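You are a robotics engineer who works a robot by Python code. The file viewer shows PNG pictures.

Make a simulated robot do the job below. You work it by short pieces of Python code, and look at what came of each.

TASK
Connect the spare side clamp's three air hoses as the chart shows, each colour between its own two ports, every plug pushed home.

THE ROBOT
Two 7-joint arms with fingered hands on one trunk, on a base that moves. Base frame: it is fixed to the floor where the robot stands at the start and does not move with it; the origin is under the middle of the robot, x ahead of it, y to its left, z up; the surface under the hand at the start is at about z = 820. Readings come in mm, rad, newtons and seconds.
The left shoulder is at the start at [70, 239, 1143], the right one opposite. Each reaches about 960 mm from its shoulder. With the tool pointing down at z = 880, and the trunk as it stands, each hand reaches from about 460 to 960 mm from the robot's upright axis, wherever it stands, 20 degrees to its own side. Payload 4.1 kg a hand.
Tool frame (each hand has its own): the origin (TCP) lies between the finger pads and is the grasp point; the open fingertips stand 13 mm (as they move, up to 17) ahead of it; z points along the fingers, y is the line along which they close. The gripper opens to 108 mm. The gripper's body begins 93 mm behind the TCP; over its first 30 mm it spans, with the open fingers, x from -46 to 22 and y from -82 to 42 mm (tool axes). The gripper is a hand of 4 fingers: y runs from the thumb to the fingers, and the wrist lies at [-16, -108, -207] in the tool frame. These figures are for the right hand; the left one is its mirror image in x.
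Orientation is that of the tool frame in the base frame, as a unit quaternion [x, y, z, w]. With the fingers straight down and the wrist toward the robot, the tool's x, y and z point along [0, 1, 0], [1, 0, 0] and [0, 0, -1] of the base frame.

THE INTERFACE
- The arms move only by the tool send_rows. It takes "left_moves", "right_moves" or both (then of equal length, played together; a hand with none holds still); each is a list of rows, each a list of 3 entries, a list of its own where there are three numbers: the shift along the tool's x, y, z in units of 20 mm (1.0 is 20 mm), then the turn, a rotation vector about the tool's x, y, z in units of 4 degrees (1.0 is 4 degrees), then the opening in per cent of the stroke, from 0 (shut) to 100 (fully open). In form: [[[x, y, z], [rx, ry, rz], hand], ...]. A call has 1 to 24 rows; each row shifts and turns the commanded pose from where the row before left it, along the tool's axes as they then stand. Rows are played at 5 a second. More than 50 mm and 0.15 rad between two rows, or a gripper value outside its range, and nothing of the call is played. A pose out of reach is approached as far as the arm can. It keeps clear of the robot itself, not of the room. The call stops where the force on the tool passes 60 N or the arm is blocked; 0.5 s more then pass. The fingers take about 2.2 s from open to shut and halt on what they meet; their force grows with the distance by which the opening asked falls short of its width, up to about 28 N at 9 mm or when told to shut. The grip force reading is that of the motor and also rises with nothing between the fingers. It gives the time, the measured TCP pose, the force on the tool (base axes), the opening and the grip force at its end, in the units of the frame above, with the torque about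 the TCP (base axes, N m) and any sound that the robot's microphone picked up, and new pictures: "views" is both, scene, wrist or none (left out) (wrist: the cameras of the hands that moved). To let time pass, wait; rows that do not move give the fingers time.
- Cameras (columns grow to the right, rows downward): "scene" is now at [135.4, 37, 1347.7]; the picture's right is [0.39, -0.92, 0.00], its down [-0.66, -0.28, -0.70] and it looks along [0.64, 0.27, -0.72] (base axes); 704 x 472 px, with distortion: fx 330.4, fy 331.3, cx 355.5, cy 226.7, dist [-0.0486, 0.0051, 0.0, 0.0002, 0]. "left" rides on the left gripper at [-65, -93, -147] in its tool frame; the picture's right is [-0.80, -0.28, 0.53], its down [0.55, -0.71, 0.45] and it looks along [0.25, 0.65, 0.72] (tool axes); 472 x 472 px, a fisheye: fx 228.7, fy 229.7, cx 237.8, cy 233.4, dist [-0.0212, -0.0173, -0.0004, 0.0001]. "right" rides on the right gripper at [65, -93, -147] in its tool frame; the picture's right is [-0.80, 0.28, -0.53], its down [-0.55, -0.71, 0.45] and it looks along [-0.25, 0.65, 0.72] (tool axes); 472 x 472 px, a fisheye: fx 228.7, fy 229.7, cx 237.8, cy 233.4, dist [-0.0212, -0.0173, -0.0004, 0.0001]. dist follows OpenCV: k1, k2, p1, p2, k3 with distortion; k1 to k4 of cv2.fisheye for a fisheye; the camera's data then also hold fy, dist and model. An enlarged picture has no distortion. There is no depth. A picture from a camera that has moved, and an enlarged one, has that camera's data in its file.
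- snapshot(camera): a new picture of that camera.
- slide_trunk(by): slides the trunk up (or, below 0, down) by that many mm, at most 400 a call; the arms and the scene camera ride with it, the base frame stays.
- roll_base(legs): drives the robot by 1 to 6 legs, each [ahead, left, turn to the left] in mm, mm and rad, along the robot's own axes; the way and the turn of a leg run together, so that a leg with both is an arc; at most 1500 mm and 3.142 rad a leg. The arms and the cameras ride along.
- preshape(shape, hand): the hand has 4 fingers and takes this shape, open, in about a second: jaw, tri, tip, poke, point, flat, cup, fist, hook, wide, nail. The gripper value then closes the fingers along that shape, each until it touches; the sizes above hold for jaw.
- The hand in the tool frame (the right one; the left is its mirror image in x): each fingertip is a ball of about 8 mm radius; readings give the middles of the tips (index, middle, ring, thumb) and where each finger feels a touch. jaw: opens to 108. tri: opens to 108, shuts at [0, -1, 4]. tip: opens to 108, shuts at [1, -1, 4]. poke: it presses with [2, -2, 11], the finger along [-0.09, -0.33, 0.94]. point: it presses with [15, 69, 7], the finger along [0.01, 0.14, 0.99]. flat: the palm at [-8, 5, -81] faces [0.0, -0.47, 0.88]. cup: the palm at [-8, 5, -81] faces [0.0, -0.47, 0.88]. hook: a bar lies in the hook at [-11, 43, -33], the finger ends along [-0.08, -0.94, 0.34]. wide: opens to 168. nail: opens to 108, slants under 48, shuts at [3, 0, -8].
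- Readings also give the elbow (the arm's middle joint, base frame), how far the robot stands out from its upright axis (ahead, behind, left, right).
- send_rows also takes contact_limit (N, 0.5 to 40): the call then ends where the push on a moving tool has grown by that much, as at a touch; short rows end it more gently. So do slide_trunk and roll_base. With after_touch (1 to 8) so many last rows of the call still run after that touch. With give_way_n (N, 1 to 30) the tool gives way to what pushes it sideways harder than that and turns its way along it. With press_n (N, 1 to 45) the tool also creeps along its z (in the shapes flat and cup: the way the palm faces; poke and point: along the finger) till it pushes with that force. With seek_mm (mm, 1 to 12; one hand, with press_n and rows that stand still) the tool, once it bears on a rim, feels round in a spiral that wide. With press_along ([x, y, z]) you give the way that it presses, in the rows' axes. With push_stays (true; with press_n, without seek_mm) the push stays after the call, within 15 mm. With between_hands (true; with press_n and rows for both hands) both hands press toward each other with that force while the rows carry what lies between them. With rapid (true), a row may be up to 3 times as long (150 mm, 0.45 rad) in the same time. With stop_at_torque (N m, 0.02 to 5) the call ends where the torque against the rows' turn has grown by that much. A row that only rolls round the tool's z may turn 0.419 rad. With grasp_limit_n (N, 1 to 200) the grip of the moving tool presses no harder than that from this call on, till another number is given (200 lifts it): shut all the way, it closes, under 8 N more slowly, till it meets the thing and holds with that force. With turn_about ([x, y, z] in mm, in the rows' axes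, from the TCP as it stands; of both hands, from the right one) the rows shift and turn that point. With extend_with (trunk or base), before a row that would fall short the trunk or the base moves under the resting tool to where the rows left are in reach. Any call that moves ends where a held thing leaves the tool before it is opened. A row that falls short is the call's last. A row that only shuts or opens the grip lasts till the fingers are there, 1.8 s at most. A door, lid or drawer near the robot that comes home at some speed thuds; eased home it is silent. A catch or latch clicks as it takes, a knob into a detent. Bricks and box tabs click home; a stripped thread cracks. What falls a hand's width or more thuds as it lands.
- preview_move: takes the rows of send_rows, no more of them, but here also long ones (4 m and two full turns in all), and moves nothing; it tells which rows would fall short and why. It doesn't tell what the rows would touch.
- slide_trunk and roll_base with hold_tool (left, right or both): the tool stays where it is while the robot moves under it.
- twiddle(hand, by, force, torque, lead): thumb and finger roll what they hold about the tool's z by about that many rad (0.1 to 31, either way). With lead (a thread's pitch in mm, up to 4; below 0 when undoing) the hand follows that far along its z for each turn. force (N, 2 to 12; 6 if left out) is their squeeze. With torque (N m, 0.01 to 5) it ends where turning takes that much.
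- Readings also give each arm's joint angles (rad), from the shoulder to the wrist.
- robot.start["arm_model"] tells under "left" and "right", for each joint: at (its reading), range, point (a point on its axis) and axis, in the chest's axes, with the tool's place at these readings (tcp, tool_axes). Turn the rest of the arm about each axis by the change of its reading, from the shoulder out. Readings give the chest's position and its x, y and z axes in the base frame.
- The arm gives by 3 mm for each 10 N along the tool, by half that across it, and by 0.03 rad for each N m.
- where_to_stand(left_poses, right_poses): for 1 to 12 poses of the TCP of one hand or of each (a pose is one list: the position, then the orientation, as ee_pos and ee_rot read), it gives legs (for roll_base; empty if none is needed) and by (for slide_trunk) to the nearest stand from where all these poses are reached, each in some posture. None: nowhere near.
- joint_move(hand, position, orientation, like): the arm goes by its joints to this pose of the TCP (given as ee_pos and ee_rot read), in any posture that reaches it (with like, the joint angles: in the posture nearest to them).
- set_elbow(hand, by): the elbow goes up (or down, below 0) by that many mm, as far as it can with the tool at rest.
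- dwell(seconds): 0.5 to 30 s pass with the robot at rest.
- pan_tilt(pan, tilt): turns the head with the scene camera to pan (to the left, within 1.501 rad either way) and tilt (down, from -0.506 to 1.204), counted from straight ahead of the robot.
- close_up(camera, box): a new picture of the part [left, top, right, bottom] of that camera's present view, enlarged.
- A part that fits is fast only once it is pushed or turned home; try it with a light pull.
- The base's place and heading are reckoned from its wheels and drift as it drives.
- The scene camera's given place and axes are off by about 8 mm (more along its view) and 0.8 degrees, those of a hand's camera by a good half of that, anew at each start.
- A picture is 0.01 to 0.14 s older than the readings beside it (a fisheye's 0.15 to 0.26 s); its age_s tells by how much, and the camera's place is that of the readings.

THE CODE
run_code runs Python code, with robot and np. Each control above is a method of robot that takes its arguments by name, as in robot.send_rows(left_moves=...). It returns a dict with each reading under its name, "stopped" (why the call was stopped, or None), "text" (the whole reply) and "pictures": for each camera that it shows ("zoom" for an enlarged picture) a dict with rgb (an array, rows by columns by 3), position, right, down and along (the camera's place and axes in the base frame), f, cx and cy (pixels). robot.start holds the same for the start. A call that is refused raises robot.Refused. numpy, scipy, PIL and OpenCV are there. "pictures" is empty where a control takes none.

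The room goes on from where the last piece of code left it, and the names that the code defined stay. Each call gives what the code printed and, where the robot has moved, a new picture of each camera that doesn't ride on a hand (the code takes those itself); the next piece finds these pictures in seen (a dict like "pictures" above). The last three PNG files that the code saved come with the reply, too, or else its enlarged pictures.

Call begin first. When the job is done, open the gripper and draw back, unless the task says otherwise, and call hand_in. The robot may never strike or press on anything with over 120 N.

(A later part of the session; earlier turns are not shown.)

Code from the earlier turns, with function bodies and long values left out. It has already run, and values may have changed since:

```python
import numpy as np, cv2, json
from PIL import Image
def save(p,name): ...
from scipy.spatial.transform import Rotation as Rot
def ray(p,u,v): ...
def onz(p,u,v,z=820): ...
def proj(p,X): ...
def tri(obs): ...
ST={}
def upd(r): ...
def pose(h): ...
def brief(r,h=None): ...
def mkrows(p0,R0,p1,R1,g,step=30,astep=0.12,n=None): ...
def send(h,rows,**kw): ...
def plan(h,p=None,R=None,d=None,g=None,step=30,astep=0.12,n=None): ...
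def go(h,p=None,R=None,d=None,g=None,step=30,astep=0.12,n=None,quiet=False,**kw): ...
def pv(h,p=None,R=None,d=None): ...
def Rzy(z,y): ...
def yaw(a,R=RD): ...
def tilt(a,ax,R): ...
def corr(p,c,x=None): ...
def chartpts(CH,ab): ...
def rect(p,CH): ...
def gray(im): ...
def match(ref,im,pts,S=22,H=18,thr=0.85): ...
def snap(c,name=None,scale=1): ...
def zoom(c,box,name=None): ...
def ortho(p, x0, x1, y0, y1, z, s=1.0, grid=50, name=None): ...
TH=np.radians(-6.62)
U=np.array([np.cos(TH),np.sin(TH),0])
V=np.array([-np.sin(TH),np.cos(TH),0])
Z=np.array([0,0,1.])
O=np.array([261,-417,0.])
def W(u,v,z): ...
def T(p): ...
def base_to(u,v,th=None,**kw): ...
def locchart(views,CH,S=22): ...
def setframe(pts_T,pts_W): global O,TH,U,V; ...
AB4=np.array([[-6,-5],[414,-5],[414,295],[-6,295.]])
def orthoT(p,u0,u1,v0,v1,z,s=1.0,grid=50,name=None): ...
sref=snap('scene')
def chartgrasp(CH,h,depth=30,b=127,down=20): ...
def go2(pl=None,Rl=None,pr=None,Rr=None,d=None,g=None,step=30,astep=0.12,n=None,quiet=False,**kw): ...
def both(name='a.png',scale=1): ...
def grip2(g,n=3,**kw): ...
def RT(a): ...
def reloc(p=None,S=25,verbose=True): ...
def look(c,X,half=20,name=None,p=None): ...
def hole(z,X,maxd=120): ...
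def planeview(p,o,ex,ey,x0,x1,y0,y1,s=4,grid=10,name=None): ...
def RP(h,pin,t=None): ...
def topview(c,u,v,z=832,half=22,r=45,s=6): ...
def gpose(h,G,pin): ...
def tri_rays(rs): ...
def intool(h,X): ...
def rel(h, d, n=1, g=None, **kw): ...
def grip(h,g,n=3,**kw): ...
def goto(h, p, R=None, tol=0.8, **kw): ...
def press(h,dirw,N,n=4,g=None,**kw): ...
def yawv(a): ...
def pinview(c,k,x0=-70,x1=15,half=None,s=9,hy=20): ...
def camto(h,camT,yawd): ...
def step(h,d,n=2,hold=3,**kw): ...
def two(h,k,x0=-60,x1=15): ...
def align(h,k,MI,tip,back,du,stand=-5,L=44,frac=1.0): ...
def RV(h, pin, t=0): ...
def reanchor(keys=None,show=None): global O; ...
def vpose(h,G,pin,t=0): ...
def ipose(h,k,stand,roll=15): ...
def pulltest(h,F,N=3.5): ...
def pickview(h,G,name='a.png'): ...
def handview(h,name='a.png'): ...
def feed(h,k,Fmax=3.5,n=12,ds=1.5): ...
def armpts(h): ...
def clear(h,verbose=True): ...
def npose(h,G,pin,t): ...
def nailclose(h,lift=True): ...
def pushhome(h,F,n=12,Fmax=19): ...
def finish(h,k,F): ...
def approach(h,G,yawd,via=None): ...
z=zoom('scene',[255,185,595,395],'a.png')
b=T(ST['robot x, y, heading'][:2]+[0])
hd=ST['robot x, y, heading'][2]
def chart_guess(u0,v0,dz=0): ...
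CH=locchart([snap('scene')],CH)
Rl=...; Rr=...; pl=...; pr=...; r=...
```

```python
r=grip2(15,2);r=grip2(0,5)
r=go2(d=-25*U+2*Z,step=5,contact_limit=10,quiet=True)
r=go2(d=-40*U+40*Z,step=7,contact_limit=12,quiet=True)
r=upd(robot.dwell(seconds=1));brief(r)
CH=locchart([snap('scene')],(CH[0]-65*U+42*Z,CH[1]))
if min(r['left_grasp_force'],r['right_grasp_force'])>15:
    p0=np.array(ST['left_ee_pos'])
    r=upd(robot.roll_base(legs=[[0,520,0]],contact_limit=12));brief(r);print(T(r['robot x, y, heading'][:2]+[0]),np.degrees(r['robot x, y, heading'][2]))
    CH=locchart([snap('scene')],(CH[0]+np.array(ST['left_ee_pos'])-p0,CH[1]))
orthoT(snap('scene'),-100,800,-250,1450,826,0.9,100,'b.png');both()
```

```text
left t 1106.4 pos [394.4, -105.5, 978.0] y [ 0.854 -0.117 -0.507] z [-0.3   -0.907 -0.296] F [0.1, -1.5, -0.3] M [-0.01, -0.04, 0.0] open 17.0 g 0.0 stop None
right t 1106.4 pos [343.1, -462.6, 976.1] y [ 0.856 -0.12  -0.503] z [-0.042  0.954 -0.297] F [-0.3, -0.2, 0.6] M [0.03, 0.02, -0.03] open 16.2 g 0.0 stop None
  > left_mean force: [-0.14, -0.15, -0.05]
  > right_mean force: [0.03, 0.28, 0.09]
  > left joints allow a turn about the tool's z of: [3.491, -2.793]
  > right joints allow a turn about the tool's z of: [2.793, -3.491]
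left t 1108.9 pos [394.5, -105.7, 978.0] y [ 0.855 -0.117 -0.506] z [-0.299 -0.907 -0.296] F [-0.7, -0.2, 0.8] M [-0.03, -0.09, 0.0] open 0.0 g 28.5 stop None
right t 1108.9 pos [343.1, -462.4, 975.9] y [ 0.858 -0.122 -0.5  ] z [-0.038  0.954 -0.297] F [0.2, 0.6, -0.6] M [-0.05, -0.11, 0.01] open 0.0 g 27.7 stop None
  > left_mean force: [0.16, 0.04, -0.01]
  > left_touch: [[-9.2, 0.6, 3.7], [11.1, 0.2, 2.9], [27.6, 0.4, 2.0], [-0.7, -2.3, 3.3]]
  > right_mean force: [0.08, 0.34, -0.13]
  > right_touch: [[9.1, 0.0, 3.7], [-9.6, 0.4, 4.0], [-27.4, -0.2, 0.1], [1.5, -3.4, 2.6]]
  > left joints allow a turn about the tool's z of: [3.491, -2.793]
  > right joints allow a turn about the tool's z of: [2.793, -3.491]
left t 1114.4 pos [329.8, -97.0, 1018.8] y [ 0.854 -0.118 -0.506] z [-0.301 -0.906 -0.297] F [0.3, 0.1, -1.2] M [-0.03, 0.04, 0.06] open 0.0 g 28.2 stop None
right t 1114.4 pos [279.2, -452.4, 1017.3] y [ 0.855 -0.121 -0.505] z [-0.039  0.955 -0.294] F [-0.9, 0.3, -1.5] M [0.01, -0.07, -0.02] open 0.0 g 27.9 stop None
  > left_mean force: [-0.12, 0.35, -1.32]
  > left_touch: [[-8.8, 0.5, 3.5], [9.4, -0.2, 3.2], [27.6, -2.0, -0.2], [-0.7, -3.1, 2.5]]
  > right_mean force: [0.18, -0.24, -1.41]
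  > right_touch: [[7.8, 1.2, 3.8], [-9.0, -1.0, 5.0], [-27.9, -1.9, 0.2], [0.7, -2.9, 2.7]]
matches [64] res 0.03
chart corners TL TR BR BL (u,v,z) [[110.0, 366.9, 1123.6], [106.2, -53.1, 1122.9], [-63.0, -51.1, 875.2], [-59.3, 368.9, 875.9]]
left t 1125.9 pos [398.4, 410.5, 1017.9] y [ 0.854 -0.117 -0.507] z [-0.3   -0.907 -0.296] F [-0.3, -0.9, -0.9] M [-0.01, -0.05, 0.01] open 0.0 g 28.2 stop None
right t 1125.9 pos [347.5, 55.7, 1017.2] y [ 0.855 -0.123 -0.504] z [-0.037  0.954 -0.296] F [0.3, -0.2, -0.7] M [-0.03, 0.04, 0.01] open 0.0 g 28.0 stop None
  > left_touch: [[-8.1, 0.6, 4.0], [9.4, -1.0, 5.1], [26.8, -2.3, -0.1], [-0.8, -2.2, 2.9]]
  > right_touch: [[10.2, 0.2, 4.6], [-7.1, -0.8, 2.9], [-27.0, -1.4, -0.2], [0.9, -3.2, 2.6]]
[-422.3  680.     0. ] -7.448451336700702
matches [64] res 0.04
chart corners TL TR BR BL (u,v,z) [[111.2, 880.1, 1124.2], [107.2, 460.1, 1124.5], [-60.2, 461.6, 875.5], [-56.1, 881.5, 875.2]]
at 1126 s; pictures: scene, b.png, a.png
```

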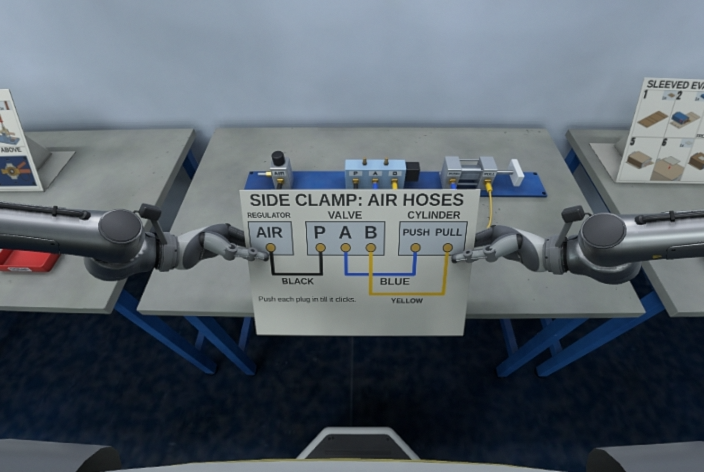

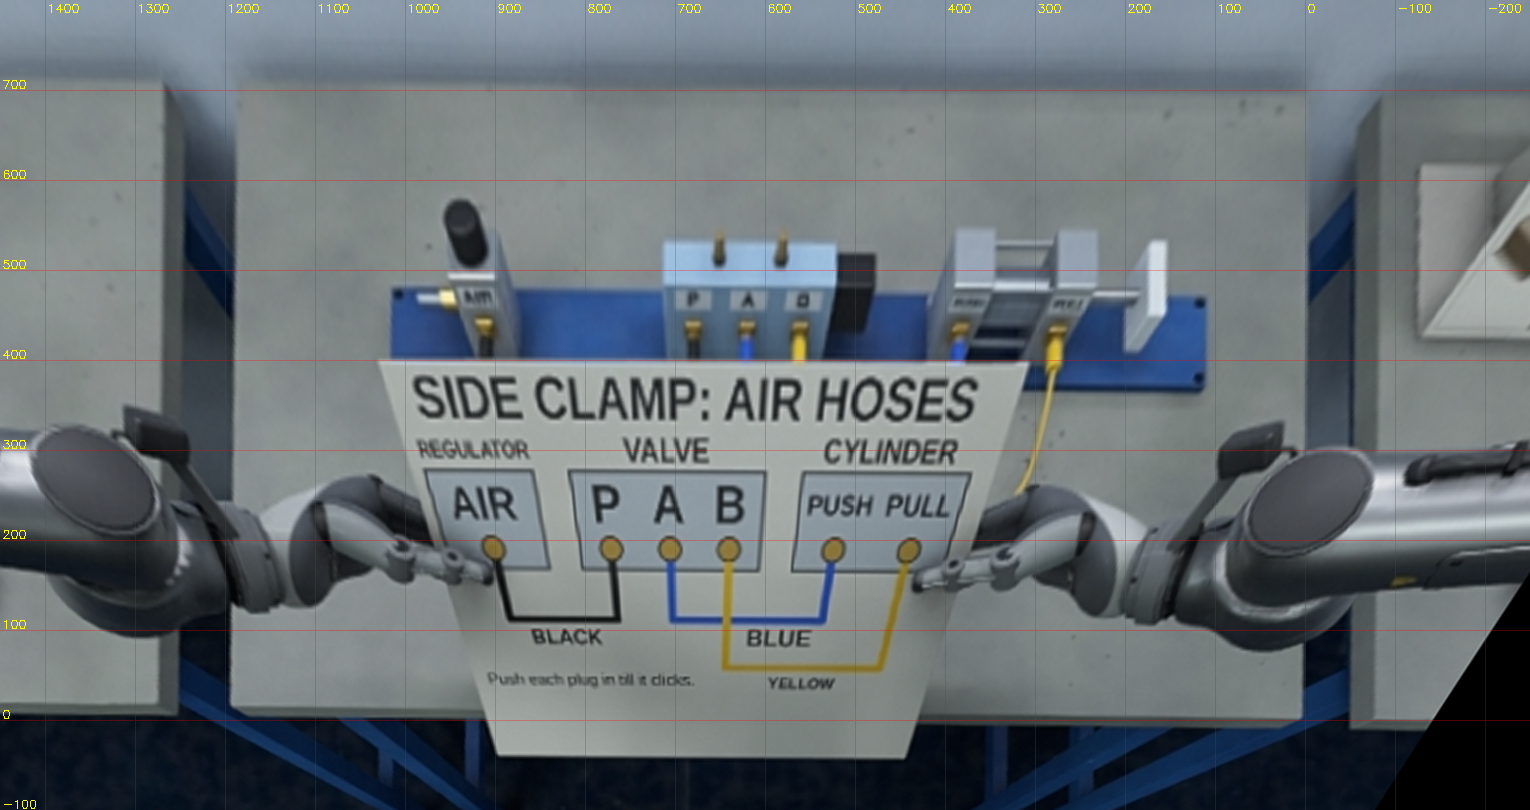

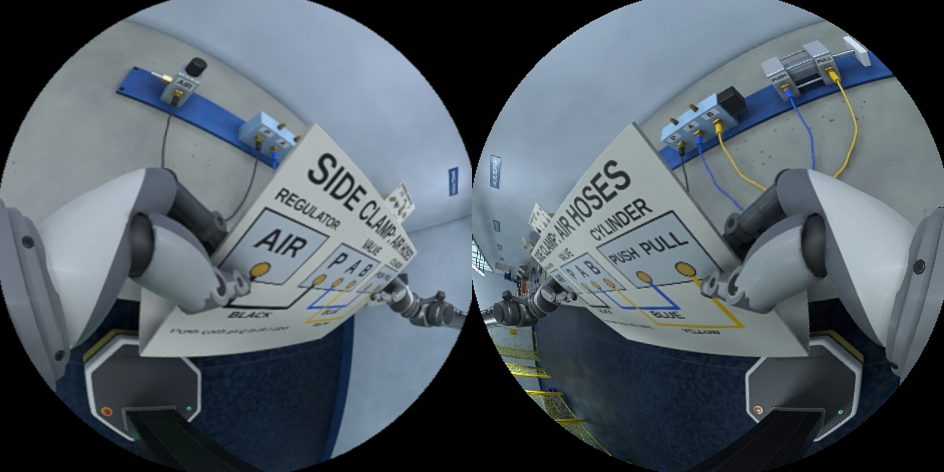

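```python
def screw(p,X,z=833,r=16):
    im=planeview(p,np.array([X[0],X[1],z]),-V,U,-r,r,-r,r,4,0).astype(float)
    b=cv2.GaussianBlur(im[...,2],(0,0),6);_,_,(j,k),_=cv2.minMaxLoc(b[20:-20,20:-20])
    return np.array([X[0],X[1],z])-V*((j+20)/4-r)+U*(r-(k+20)/4),im.astype(np.uint8)
# screws in the original frame, from the reference picture (frame as it was then)
sv=(O.copy(),U.copy(),V.copy(),TH)
TH=np.radians(-6.7);U=np.array([np.cos(TH),np.sin(TH),0]);V=np.array([-np.sin(TH),np.cos(TH),0]);O=np.array([261.3,-421.6,0])
SC={};ims=[]
for k,(u,v) in dict(BL=(451,1008),FL=(368,1008),BR=(451,125),FR=(368,125)).items():
    X,im=screw(sref,W(u,v,0));SC[k]=T(X);ims.append(im)
print(SC);print('chart then',[T(c) for c in chartpts(locchart([sref],chart_guess(157.5,884)),AB4)])
O,U,V,TH=sv
def rescrew(guess,keys=('BL','BR','FR')):
    B=[];ims=[]
    for k in keys:
        X=W(*SC[k])+guess[0]*U+guess[1]*V;X,im=screw(look('scene',X,14),X);B.append(X);ims.append(im);print(k,(T(X)-SC[k]).round(1))
    setframe([SC[k] for k in keys],B);return ims
ims+=rescrew((11,-4))
Image.fromarray(np.hstack(ims)).save('a.png')
CH=locchart([snap('scene')],CH)
```

```text
{'BL': array([ 450.8, 1009. ,  833. ]), 'FL': array([ 368.3, 1008.3,  833. ]), 'BR': array([451.8, 126.2, 833. ]), 'FR': array([369.3, 126.5, 833. ])}
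matches [67] res 0.03
chart corners TL TR BR BL (u,v,z) [[308.0, 883.5, 1087.1], [307.7, 463.5, 1086.4], [157.0, 464.1, 827.0], [157.3, 884.1, 827.7]]
chart then [array([ 308. ,  883.5, 1087.1]), array([ 307.7,  463.5, 1086.4]), array([157. , 464.1, 827. ]), array([157.3, 884.1, 827.7])]
BL [11.8 -7.8  0. ]
BR [ 0.5 -3.   0. ]
FR [ 1.7 -1.7  0. ]
frame [ 243.1 -424.9    0. ] -8.09 res [3.2 1.6 1.9]
matches [64] res 0.04
chart corners TL TR BR BL (u,v,z) [[100.9, 880.3, 1124.2], [102.0, 460.3, 1124.5], [-65.4, 459.7, 875.5], [-66.5, 879.7, 875.2]]
at 1126 s; pictures: a.png
```

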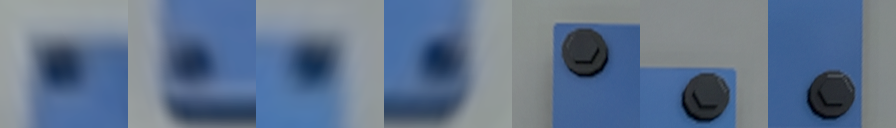

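```python
r=go2(d=8*U+3.5*V-22*Z,step=7,contact_limit=5,quiet=True)
pl,_=pose('left');pr,_=pose('right')
dz=976.2-(pl[2]+pr[2])/2;print(dz)
r=go2(d=dz*Z,step=2,contact_limit=5)
r=upd(robot.dwell(seconds=1));brief(r)
CH=locchart([snap('scene')],(CH[0]+8*U+3.5*V-38*Z,CH[1]))
both(scale=2)
```

```text
-19.5
left t 1130.4 pos [406.6, 412.6, 978.2] y [ 0.856 -0.119 -0.503] z [-0.301 -0.906 -0.298] F [0.3, 0.2, -0.1] M [-0.03, -0.09, -0.03] open 0.0 g 27.9 stop stopped in row 10 (left hand): the force on the tool changed by as much as was asked; the commanded pose now lies on the row's line, as far along as the tool got
right t 1130.4 pos [355.8, 56.7, 976.3] y [ 0.856 -0.122 -0.503] z [-0.037  0.955 -0.295] F [0.8, 0.9, -0.7] M [0.0, -0.23, 0.06] open 0.0 g 28.6 stop stopped in row 10 (left hand): the force on the tool changed by as much as was asked; the commanded pose now lies on the row's line, as far along as the tool got
  > left_touch: [[-7.2, -1.0, 3.6], [10.5, -1.6, 3.2], [27.5, -1.2, 0.2], [-1.2, -4.5, 2.8]]
  > right_touch: [[7.7, -0.8, 3.8], [-14.3, -1.0, 4.1], [-27.4, 1.5, -0.6], [0.9, -3.9, 2.6]]
  > left joints allow a turn about the tool's z of: [0.175, -2.793]
  > right joints allow a turn about the tool's z of: [2.793, -0.175]
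  > stopped in row 10 (left hand): the force on the tool changed by as much as was asked; the commanded pose now lies on the row's line, as far along as the tool got
left t 1131.4 pos [406.5, 412.5, 978.3] y [ 0.856 -0.119 -0.503] z [-0.301 -0.906 -0.298] F [-0.5, -0.5, 0.0] M [-0.04, -0.13, -0.03] open 0.0 g 27.9 stop None
right t 1131.4 pos [355.8, 56.5, 976.1] y [ 0.855 -0.122 -0.504] z [-0.038  0.955 -0.296] F [-0.4, 0.0, -1.2] M [0.01, -0.06, 0.02] open 0.0 g 27.6 stop None
  > left_mean force: [0.39, -0.42, 0.05]
  > left_touch: [[-8.7, -0.4, 4.3], [9.6, -1.1, 3.8], [27.2, -0.8, 0.4], [-1.4, -4.2, 2.9]]
  > right_mean force: [-0.17, 0.48, -0.92]
  > right_touch: [[7.8, -0.8, 3.5], [-8.2, -1.0, 3.4], [-28.0, -1.0, 0.7], [0.6, -3.8, 3.6]]
matches [64] res 0.05
chart corners TL TR BR BL (u,v,z) [[101.8, 882.9, 1087.6], [103.2, 462.9, 1086.7], [-48.8, 462.9, 828.1], [-50.2, 882.9, 829.0]]
at 1131 s; pictures: scene, a.png
```

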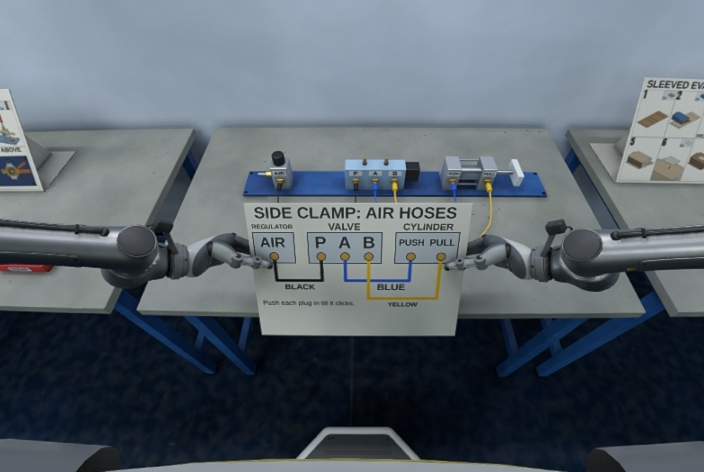

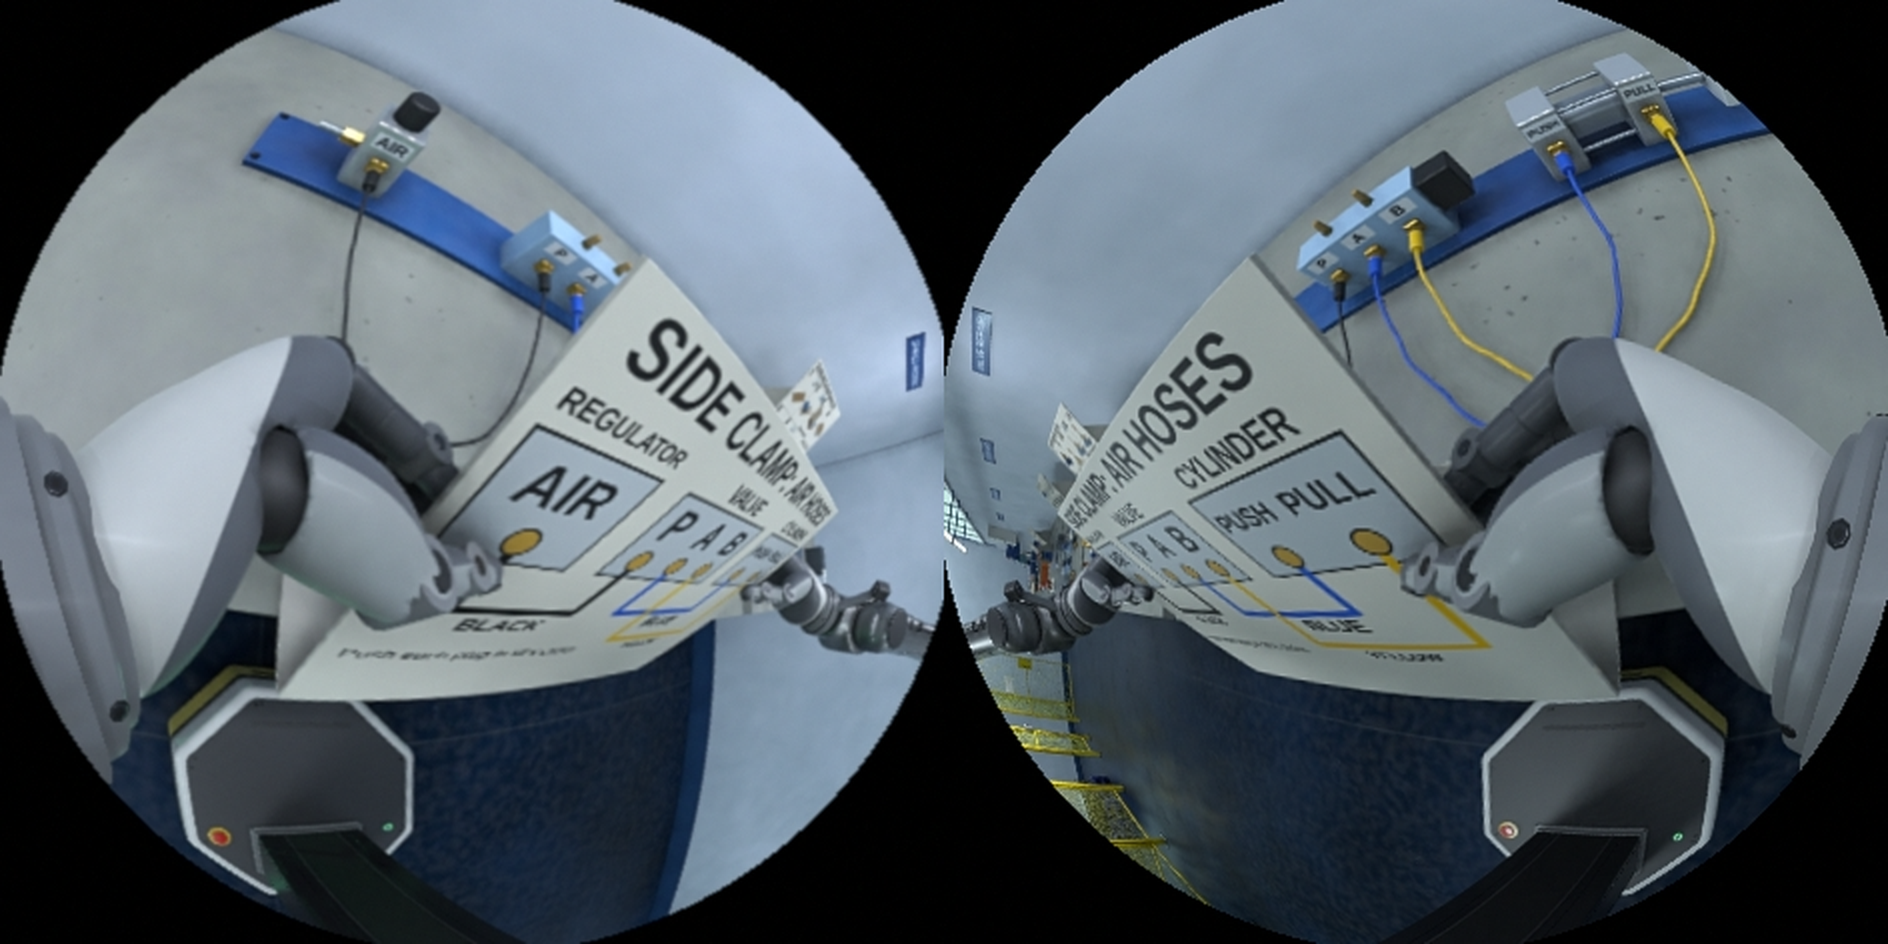

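```python
r=go2(d=75*U-0.6*Z,step=3.2,contact_limit=7)
r=upd(robot.dwell(seconds=1));brief(r)
CH=locchart([snap('scene')],(CH[0]+np.array(ST['left_ee_pos'])-np.array([406.5,412.5,978.3]),CH[1]))
both(scale=2)
```

```text
left t 1136.7 pos [480.1, 403.7, 977.1] y [ 0.854 -0.119 -0.507] z [-0.303 -0.906 -0.297] F [-0.9, 3.7, 2.7] M [-0.04, 0.02, -0.01] open 0.0 g 27.6 stop None
right t 1136.7 pos [429.8, 48.6, 976.8] y [ 0.856 -0.123 -0.502] z [-0.035  0.955 -0.294] F [-0.9, -2.2, -0.5] M [-0.01, -0.13, 0.06] open 0.0 g 27.7 stop None
  > left_touch: [[-8.2, -1.3, 4.4], [10.4, -1.2, 3.5], [27.0, -1.7, 0.2], [-1.7, -4.0, 3.0]]
  > right_touch: [[8.2, -1.0, 4.4], [-11.0, -1.8, 3.7], [-27.1, -1.8, -0.4], [1.1, -3.5, 2.5]]
  > left joints allow a turn about the tool's z of: [2.443, -2.793]
  > right joints allow a turn about the tool's z of: [2.793, -2.443]
left t 1137.7 pos [480.6, 403.6, 977.2] y [ 0.854 -0.119 -0.507] z [-0.303 -0.906 -0.297] F [-1.5, 2.8, 3.4] M [-0.04, 0.01, 0.01] open 0.0 g 28.0 stop None
right t 1137.7 pos [429.9, 48.7, 977.0] y [ 0.857 -0.123 -0.5  ] z [-0.035  0.955 -0.296] F [-0.6, -3.7, -0.9] M [0.02, -0.17, 0.05] open 0.0 g 27.7 stop None
  > left_mean force: [-1.02, 3.42, 2.56]
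  > left_touch: [[-9.1, -1.1, 4.0], [9.2, -1.2, 2.7], [26.7, -2.0, -0.8], [-1.2, -3.8, 3.3]]
  > right_mean force: [-1.01, -2.55, -1.3]
  > right_touch: [[7.5, -0.7, 4.0], [-11.5, -0.9, 2.9], [-27.7, -2.2, 0.2], [1.6, -4.2, 2.6]]
matches [64] res 0.03
chart corners TL TR BR BL (u,v,z) [[177.9, 883.5, 1087.7], [178.6, 463.5, 1086.7], [24.9, 463.8, 829.1], [24.1, 883.8, 830.1]]
at 1138 s; pictures: scene, a.png
```

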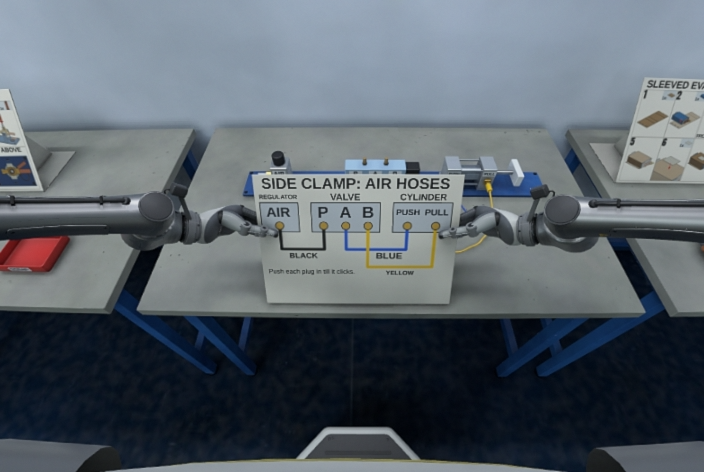

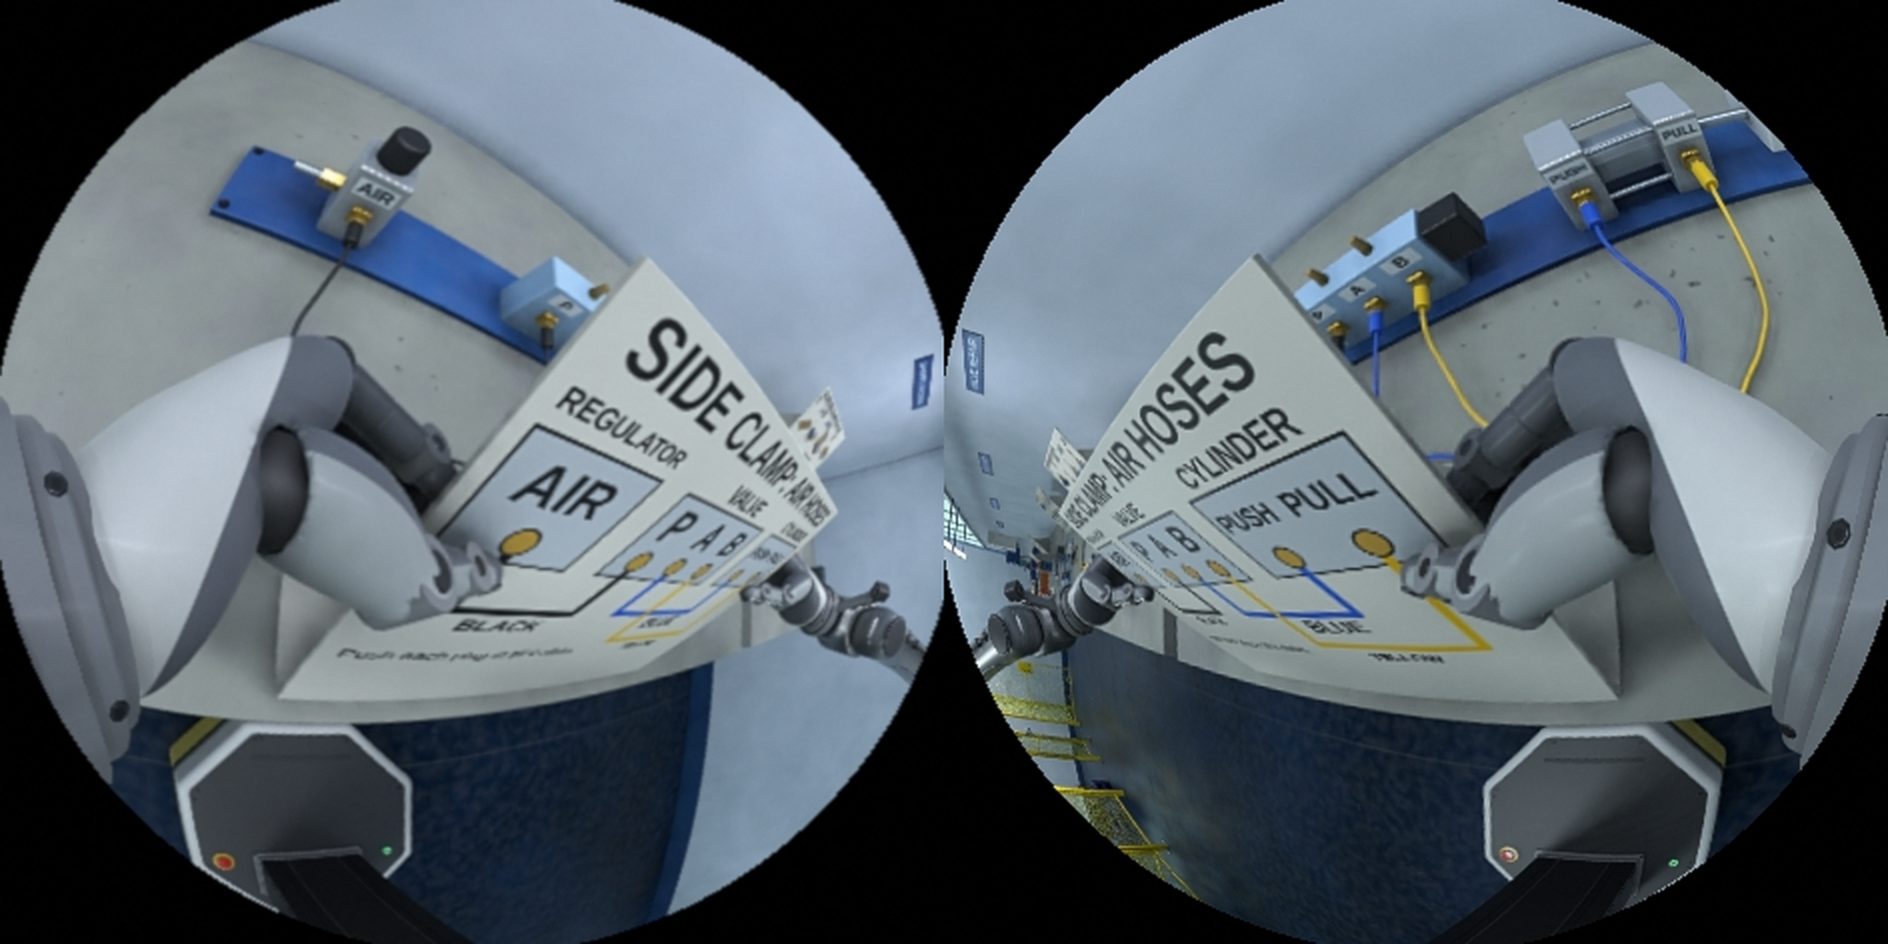

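```python
p0=np.array(ST['left_ee_pos'])
pl,_=pose('left');pr,_=pose('right')
r=go2(pl+55*U+0.4*Z,None,pr+55*U-0.6*Z,None,step=3,contact_limit=7)
r=upd(robot.dwell(seconds=1));brief(r)
CH=locchart([snap('scene')],(CH[0]+np.array(ST['left_ee_pos'])-p0,CH[1]))
grip('right',12,3);grip('right',55,2)
pr,Rr=pose('right')
go('right',d=-90*V+15*Z,step=12,contact_limit=5,quiet=True);go('right',d=190*Z-20*V,quiet=True)
pv('right',W(400,370,1120),RT(40))
go('right',W(400,370,1120),RT(40),quiet=True);robot.dwell(seconds=0.6)
s=snap('right','a.png',2)
```

```text
left t 1142.8 pos [535.2, 395.3, 978.1] y [ 0.854 -0.119 -0.507] z [-0.303 -0.906 -0.297] F [-0.3, -0.9, -1.9] M [-0.01, -0.02, -0.01] open 0.0 g 27.9 stop None
right t 1142.8 pos [484.1, 40.4, 976.1] y [ 0.855 -0.123 -0.504] z [-0.037  0.954 -0.296] F [-1.1, 0.2, -0.1] M [-0.01, -0.1, 0.01] open 0.0 g 27.4 stop None
  > left_touch: [[-8.9, -0.2, 3.8], [10.8, 0.2, 4.1], [28.0, 0.5, -0.1], [-1.3, -3.0, 2.8]]
  > right_touch: [[11.2, -1.2, 3.9], [-7.4, -1.1, 3.5], [-27.3, 0.1, 0.1], [1.5, -3.9, 3.1]]
  > left joints allow a turn about the tool's z of: [2.094, -2.443]
  > right joints allow a turn about the tool's z of: [2.443, -2.094]
left t 1143.8 pos [535.2, 395.2, 977.8] y [ 0.855 -0.117 -0.505] z [-0.301 -0.906 -0.298] F [0.0, -0.3, -1.7] M [-0.01, -0.01, 0.02] open 0.0 g 28.2 stop None
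right t 1143.8 pos [483.7, 39.5, 974.2] y [ 0.854 -0.124 -0.505] z [-0.036  0.955 -0.296] F [-0.1, 0.1, -2.2] M [-0.03, 0.04, -0.03] open 0.0 g 27.9 stop None
  > left_mean force: [0.1, -0.36, -1.16]
  > left_touch: [[-9.5, -0.4, 3.5], [10.9, 0.0, 2.5], [27.6, -0.4, 0.1], [-1.4, -3.7, 1.7]]
  > right_mean force: [-0.32, 0.32, -0.65]
  > right_touch: [[12.3, -0.7, 4.2], [-8.4, -1.1, 3.5], [-27.6, -0.6, -0.2], [0.6, -3.9, 2.8]]
matches [64] res 0.04
chart corners TL TR BR BL (u,v,z) [[233.1, 883.6, 1087.4], [234.4, 463.6, 1086.2], [82.2, 463.9, 827.7], [80.9, 883.9, 828.9]]
right t 1145.8 pos [484.0, 40.4, 975.8] y [ 0.854 -0.124 -0.505] z [-0.036  0.955 -0.296] F [0.9, -0.2, 0.0] M [-0.01, -0.02, -0.04] open 14.5 g 0.0 stop None
  > left_mean force: [-0.08, 0.12, -1.47]
  > left_touch: [[-9.4, -0.2, 4.2], [10.9, -0.3, 2.6], [27.1, -0.6, 0.5], [-0.8, -3.3, 1.2]]
  > right_mean force: [-0.11, 0.04, -0.15]
  > right joints allow a turn about the tool's z of: [2.443, -2.094]
right t 1147.7 pos [484.0, 40.4, 975.8] y [ 0.854 -0.124 -0.505] z [-0.036  0.955 -0.296] F [-0.3, -1.1, -0.2] M [0.0, 0.01, 0.02] open 56.8 g 0.0 stop None
  > left_mean force: [-0.06, 0.05, -1.76]
  > left_touch: [[-7.5, 0.6, 3.7], [8.3, 0.1, 3.5], [27.0, 0.1, 0.4], [-0.9, -2.7, 0.8]]
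  > right_mean force: [-0.1, -0.08, 0.06]
  > right joints allow a turn about the tool's z of: [2.443, -2.094]
every row is in reach
right fingertips at the last pose, as now bent (base frame): [[719.0, -88.0, 1115.0], [730.0, -104.0, 1115.0], [739.0, -118.0, 1119.0], [663.0, -138.0, 1116.0]]
at 1158 s; pictures: scene, a.png
```

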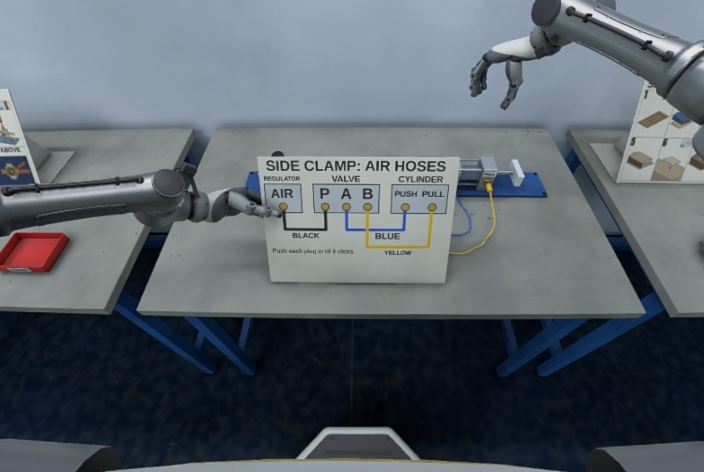

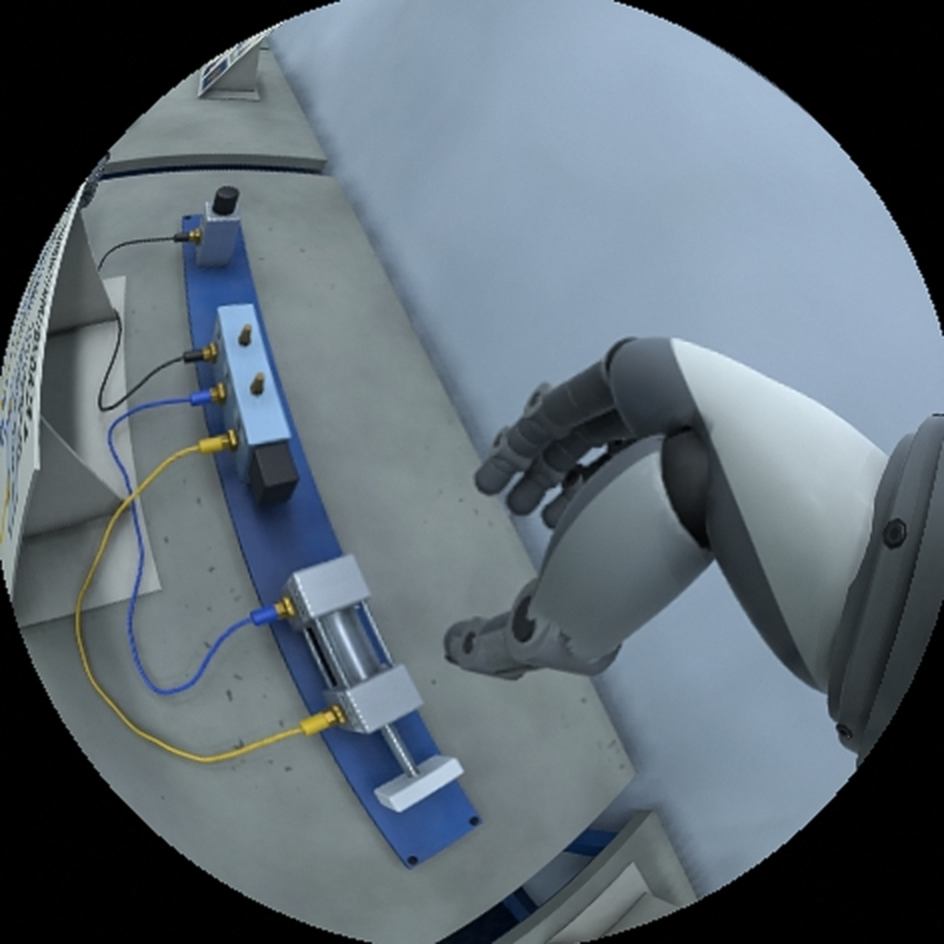

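```python
CH=locchart([snap('scene')],CH)
pa,Ra=chartgrasp(CH,'right',-60,b=122)
go('right',pa-25*V+200*Z,Ra,quiet=True)
r=go('right',pa+10*Z,Ra,step=15,contact_limit=4,quiet=True)
pa,Ra=chartgrasp(CH,'right',30,b=122)
r=go('right',pa,Ra,step=10,contact_limit=4)
grip('right',15,2);grip('right',0,5)
CH=locchart([snap('scene')],CH)
c4=np.array([T(c) for c in chartpts(CH,AB4)]);p0=np.array(ST['left_ee_pos'])
pl,_=pose('left');pr,_=pose('right')
dl=(284-c4[0,0])*U-6*V-0.5*Z;dr=(284-c4[1,0])*U-6*V-0.3*Z;print(dl@U,dr@U)
r=go2(pl+dl,None,pr+dr,None,step=2.5,contact_limit=7)
r=upd(robot.dwell(seconds=1));brief(r)
CH=locchart([snap('scene')],(CH[0]+np.array(ST['left_ee_pos'])-p0,CH[1]))
both(scale=2)
```

```text
matches [66] res 0.03
chart corners TL TR BR BL (u,v,z) [[231.8, 883.9, 1088.0], [231.3, 463.9, 1086.2], [80.5, 465.2, 826.8], [81.0, 885.2, 828.7]]
right t 1173.5 pos [482.2, 40.1, 975.0] y [ 0.859 -0.119 -0.498] z [-0.037  0.956 -0.293] F [-0.1, 0.1, -0.3] M [-0.03, -0.01, 0.02] open 56.5 g 0.1 stop None
  > left_touch: [[-8.5, -0.6, 3.7], [10.0, 0.4, 5.2], [26.6, -0.1, -0.4], [-1.3, -3.1, 3.2]]
  > right joints allow a turn about the tool's z of: [2.443, -2.094]
right t 1175.4 pos [482.4, 39.9, 974.8] y [ 0.859 -0.119 -0.498] z [-0.037  0.956 -0.293] F [-0.4, -0.2, 0.6] M [-0.03, 0.03, -0.02] open 15.7 g 0.1 stop None
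  > left_mean force: [0.09, 0.1, -1.83]
  > left_touch: [[-9.0, 0.0, 3.4], [9.9, -0.1, 3.7], [27.6, -0.2, 0.4], [-1.3, -2.8, 3.6]]
  > right_mean force: [-0.03, 0.01, 0.17]
  > right joints allow a turn about the tool's z of: [2.443, -2.094]
right t 1177.5 pos [482.3, 40.5, 975.2] y [ 0.862 -0.118 -0.494] z [-0.038  0.955 -0.293] F [-1.2, 1.6, 1.3] M [0.01, -0.1, 0.0] open 0.1 g 28.2 stop None
  > left_mean force: [-0.08, -0.27, -1.48]
  > left_touch: [[-8.7, -1.7, 3.9], [9.8, 0.5, 4.9], [27.2, 0.3, -0.3], [-1.0, -3.1, 3.9]]
  > right_mean force: [-0.26, 0.6, 0.74]
  > right_touch: [[7.8, -0.7, 2.7], [-11.2, -1.0, 4.9], [-27.7, -2.0, 0.8], [0.8, -4.4, 2.2]]
  > right joints allow a turn about the tool's z of: [2.443, -2.094]
matches [64] res 0.04
chart corners TL TR BR BL (u,v,z) [[232.4, 883.3, 1087.5], [230.9, 463.3, 1086.5], [78.8, 464.5, 827.9], [80.2, 884.5, 828.9]]
51.599999999999994 53.1
left t 1182.4 pos [582.7, 381.7, 978.5] y [ 0.854 -0.117 -0.507] z [-0.3   -0.907 -0.296] F [-1.1, -1.8, 0.1] M [-0.01, 0.01, 0.06] open 0.0 g 28.6 stop None
right t 1182.4 pos [533.4, 25.4, 975.4] y [ 0.864 -0.115 -0.49 ] z [-0.039  0.955 -0.293] F [-0.4, 1.9, 2.6] M [0.08, -0.16, 0.03] open 0.1 g 27.8 stop None
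  > left_touch: [[-9.4, 0.4, 4.0], [11.0, 0.1, 3.3], [26.4, 0.3, 0.0], [-0.8, -3.1, 3.2]]
  > right_touch: [[9.3, -1.8, 3.4], [-9.1, -1.9, 4.3], [-27.7, -2.4, 0.7], [1.1, -5.2, 3.0]]
  > left joints allow a turn about the tool's z of: [1.571, -1.92]
  > right joints allow a turn about the tool's z of: [1.92, -1.571]
left t 1183.4 pos [582.7, 381.8, 978.5] y [ 0.854 -0.117 -0.507] z [-0.3   -0.907 -0.296] F [-1.0, -2.7, 0.1] M [-0.02, 0.03, 0.02] open 0.0 g 28.1 stop None
right t 1183.4 pos [533.3, 25.4, 975.4] y [ 0.863 -0.117 -0.491] z [-0.037  0.955 -0.293] F [-1.3, 2.5, 2.7] M [0.08, -0.13, 0.02] open 0.1 g 28.4 stop None
  > left_mean force: [-0.65, -1.7, 0.42]
  > left_touch: [[-9.5, -0.3, 4.5], [10.1, -0.6, 3.7], [27.5, -0.4, 0.1], [-0.5, -2.8, 3.5]]
  > right_mean force: [-1.83, 2.53, 2.58]
  > right_touch: [[9.3, -1.7, 2.5], [-8.8, -1.5, 4.1], [-27.9, -2.4, -0.3], [1.2, -5.3, 3.5]]
matches [64] res 0.04
chart corners TL TR BR BL (u,v,z) [[284.0, 876.0, 1087.7], [284.8, 456.0, 1086.5], [130.6, 456.5, 829.2], [129.7, 876.5, 830.4]]
at 1183 s; pictures: scene, a.png
```

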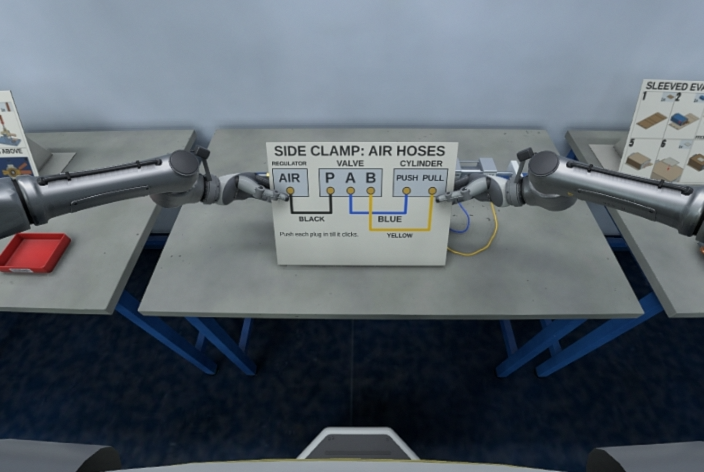

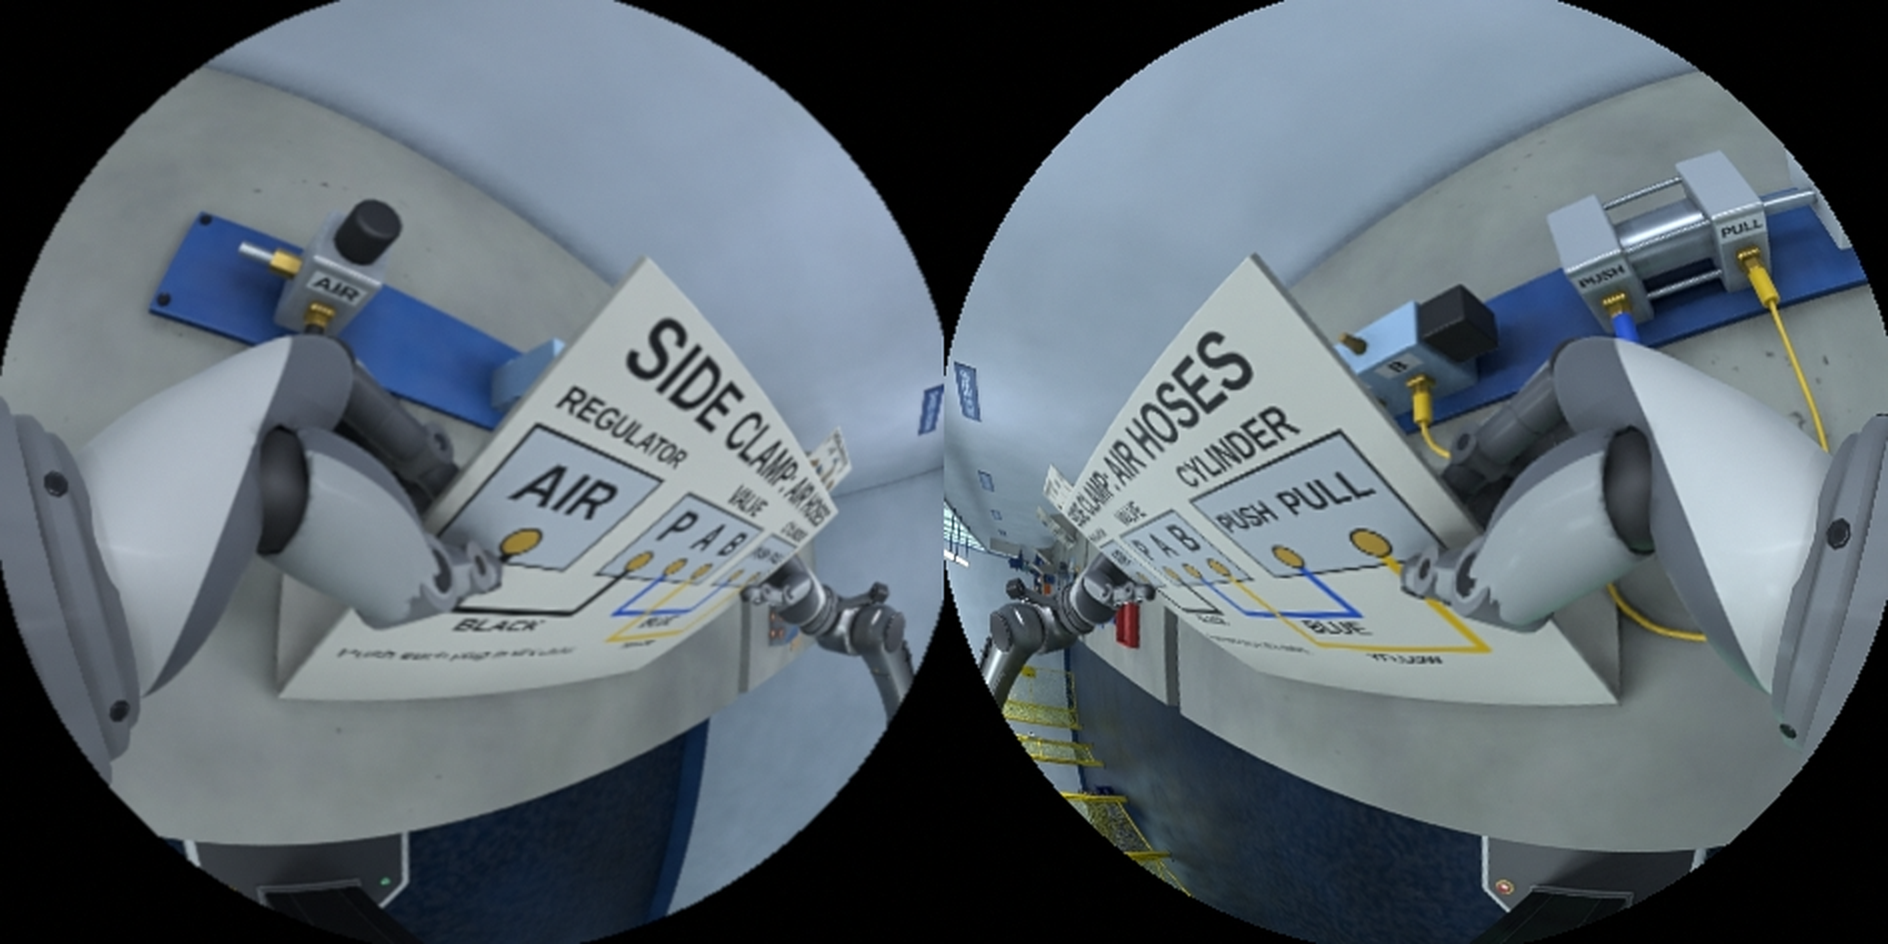

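```python
r=grip2(12,4);r=grip2(55,3)
pl,_=pose('left');pr,_=pose('right')
r=go2(pl+90*V+20*Z,None,pr-90*V+20*Z,None,step=12,contact_limit=5,quiet=True)
r=go2(d=200*Z,quiet=True)
CH=locchart([snap('scene')],CH)
r=upd(robot.roll_base(legs=[[90,0,0]]));print(r['stopped'])
go2(W(440,1060,1150),RT(-40),W(440,330,1150),RT(40),quiet=True)
go2(W(455,1030,1080),RT(-45),W(455,340,1080),RT(45));robot.dwell(seconds=0.6)
both('a.png',2)
```

```text
left t 1185.2 pos [583.9, 380.3, 978.6] y [ 0.854 -0.117 -0.507] z [-0.3   -0.907 -0.296] F [0.8, -0.4, -0.2] M [0.02, 0.0, 0.0] open 11.6 g 0.0 stop None
right t 1185.2 pos [533.5, 24.6, 974.9] y [ 0.86  -0.118 -0.497] z [-0.038  0.955 -0.293] F [-2.0, 1.1, 0.4] M [0.0, -0.02, -0.03] open 13.6 g 0.1 stop None
  > left_mean force: [-0.16, -0.46, 0.0]
  > right_mean force: [-0.56, 0.71, 0.7]
  > left joints allow a turn about the tool's z of: [1.571, -1.92]
  > right joints allow a turn about the tool's z of: [1.92, -1.571]
left t 1187.0 pos [583.8, 380.3, 978.5] y [ 0.854 -0.117 -0.507] z [-0.3   -0.907 -0.296] F [0.0, -0.6, 0.3] M [0.01, 0.0, -0.01] open 58.0 g 0.0 stop None
right t 1187.0 pos [533.4, 24.6, 974.8] y [ 0.86  -0.118 -0.497] z [-0.038  0.955 -0.293] F [0.0, -0.3, -0.6] M [0.04, 0.0, 0.0] open 58.5 g 0.1 stop None
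  > left_mean force: [0.19, 0.12, -0.03]
  > right_mean force: [-0.01, -0.2, -0.16]
  > left joints allow a turn about the tool's z of: [1.571, -1.92]
  > right joints allow a turn about the tool's z of: [1.92, -1.571]
matches [67] res 0.04
chart corners TL TR BR BL (u,v,z) [[282.5, 875.9, 1087.0], [282.3, 455.9, 1085.7], [130.9, 456.8, 826.7], [131.1, 876.8, 828.0]]
None
left t 1199.7 pos [839.0, 531.7, 1080.7] y [ 0.599 -0.8   -0.001] z [-0.004 -0.001 -1.   ] F [0.0, 0.5, -0.1] M [0.01, 0.01, 0.03] open 58.0 g 0.1 stop None
right t 1199.7 pos [742.7, -153.9, 1081.9] y [0.798 0.602 0.004] z [ 0.002  0.004 -1.   ] F [-1.0, 0.4, 0.7] M [0.01, 0.03, -0.01] open 58.5 g 0.0 stop None
  > left joints allow a turn about the tool's z of: [0.349, -2.618]
  > right joints allow a turn about the tool's z of: [2.618, -0.524]
at 1200 s; pictures: scene, a.png
```

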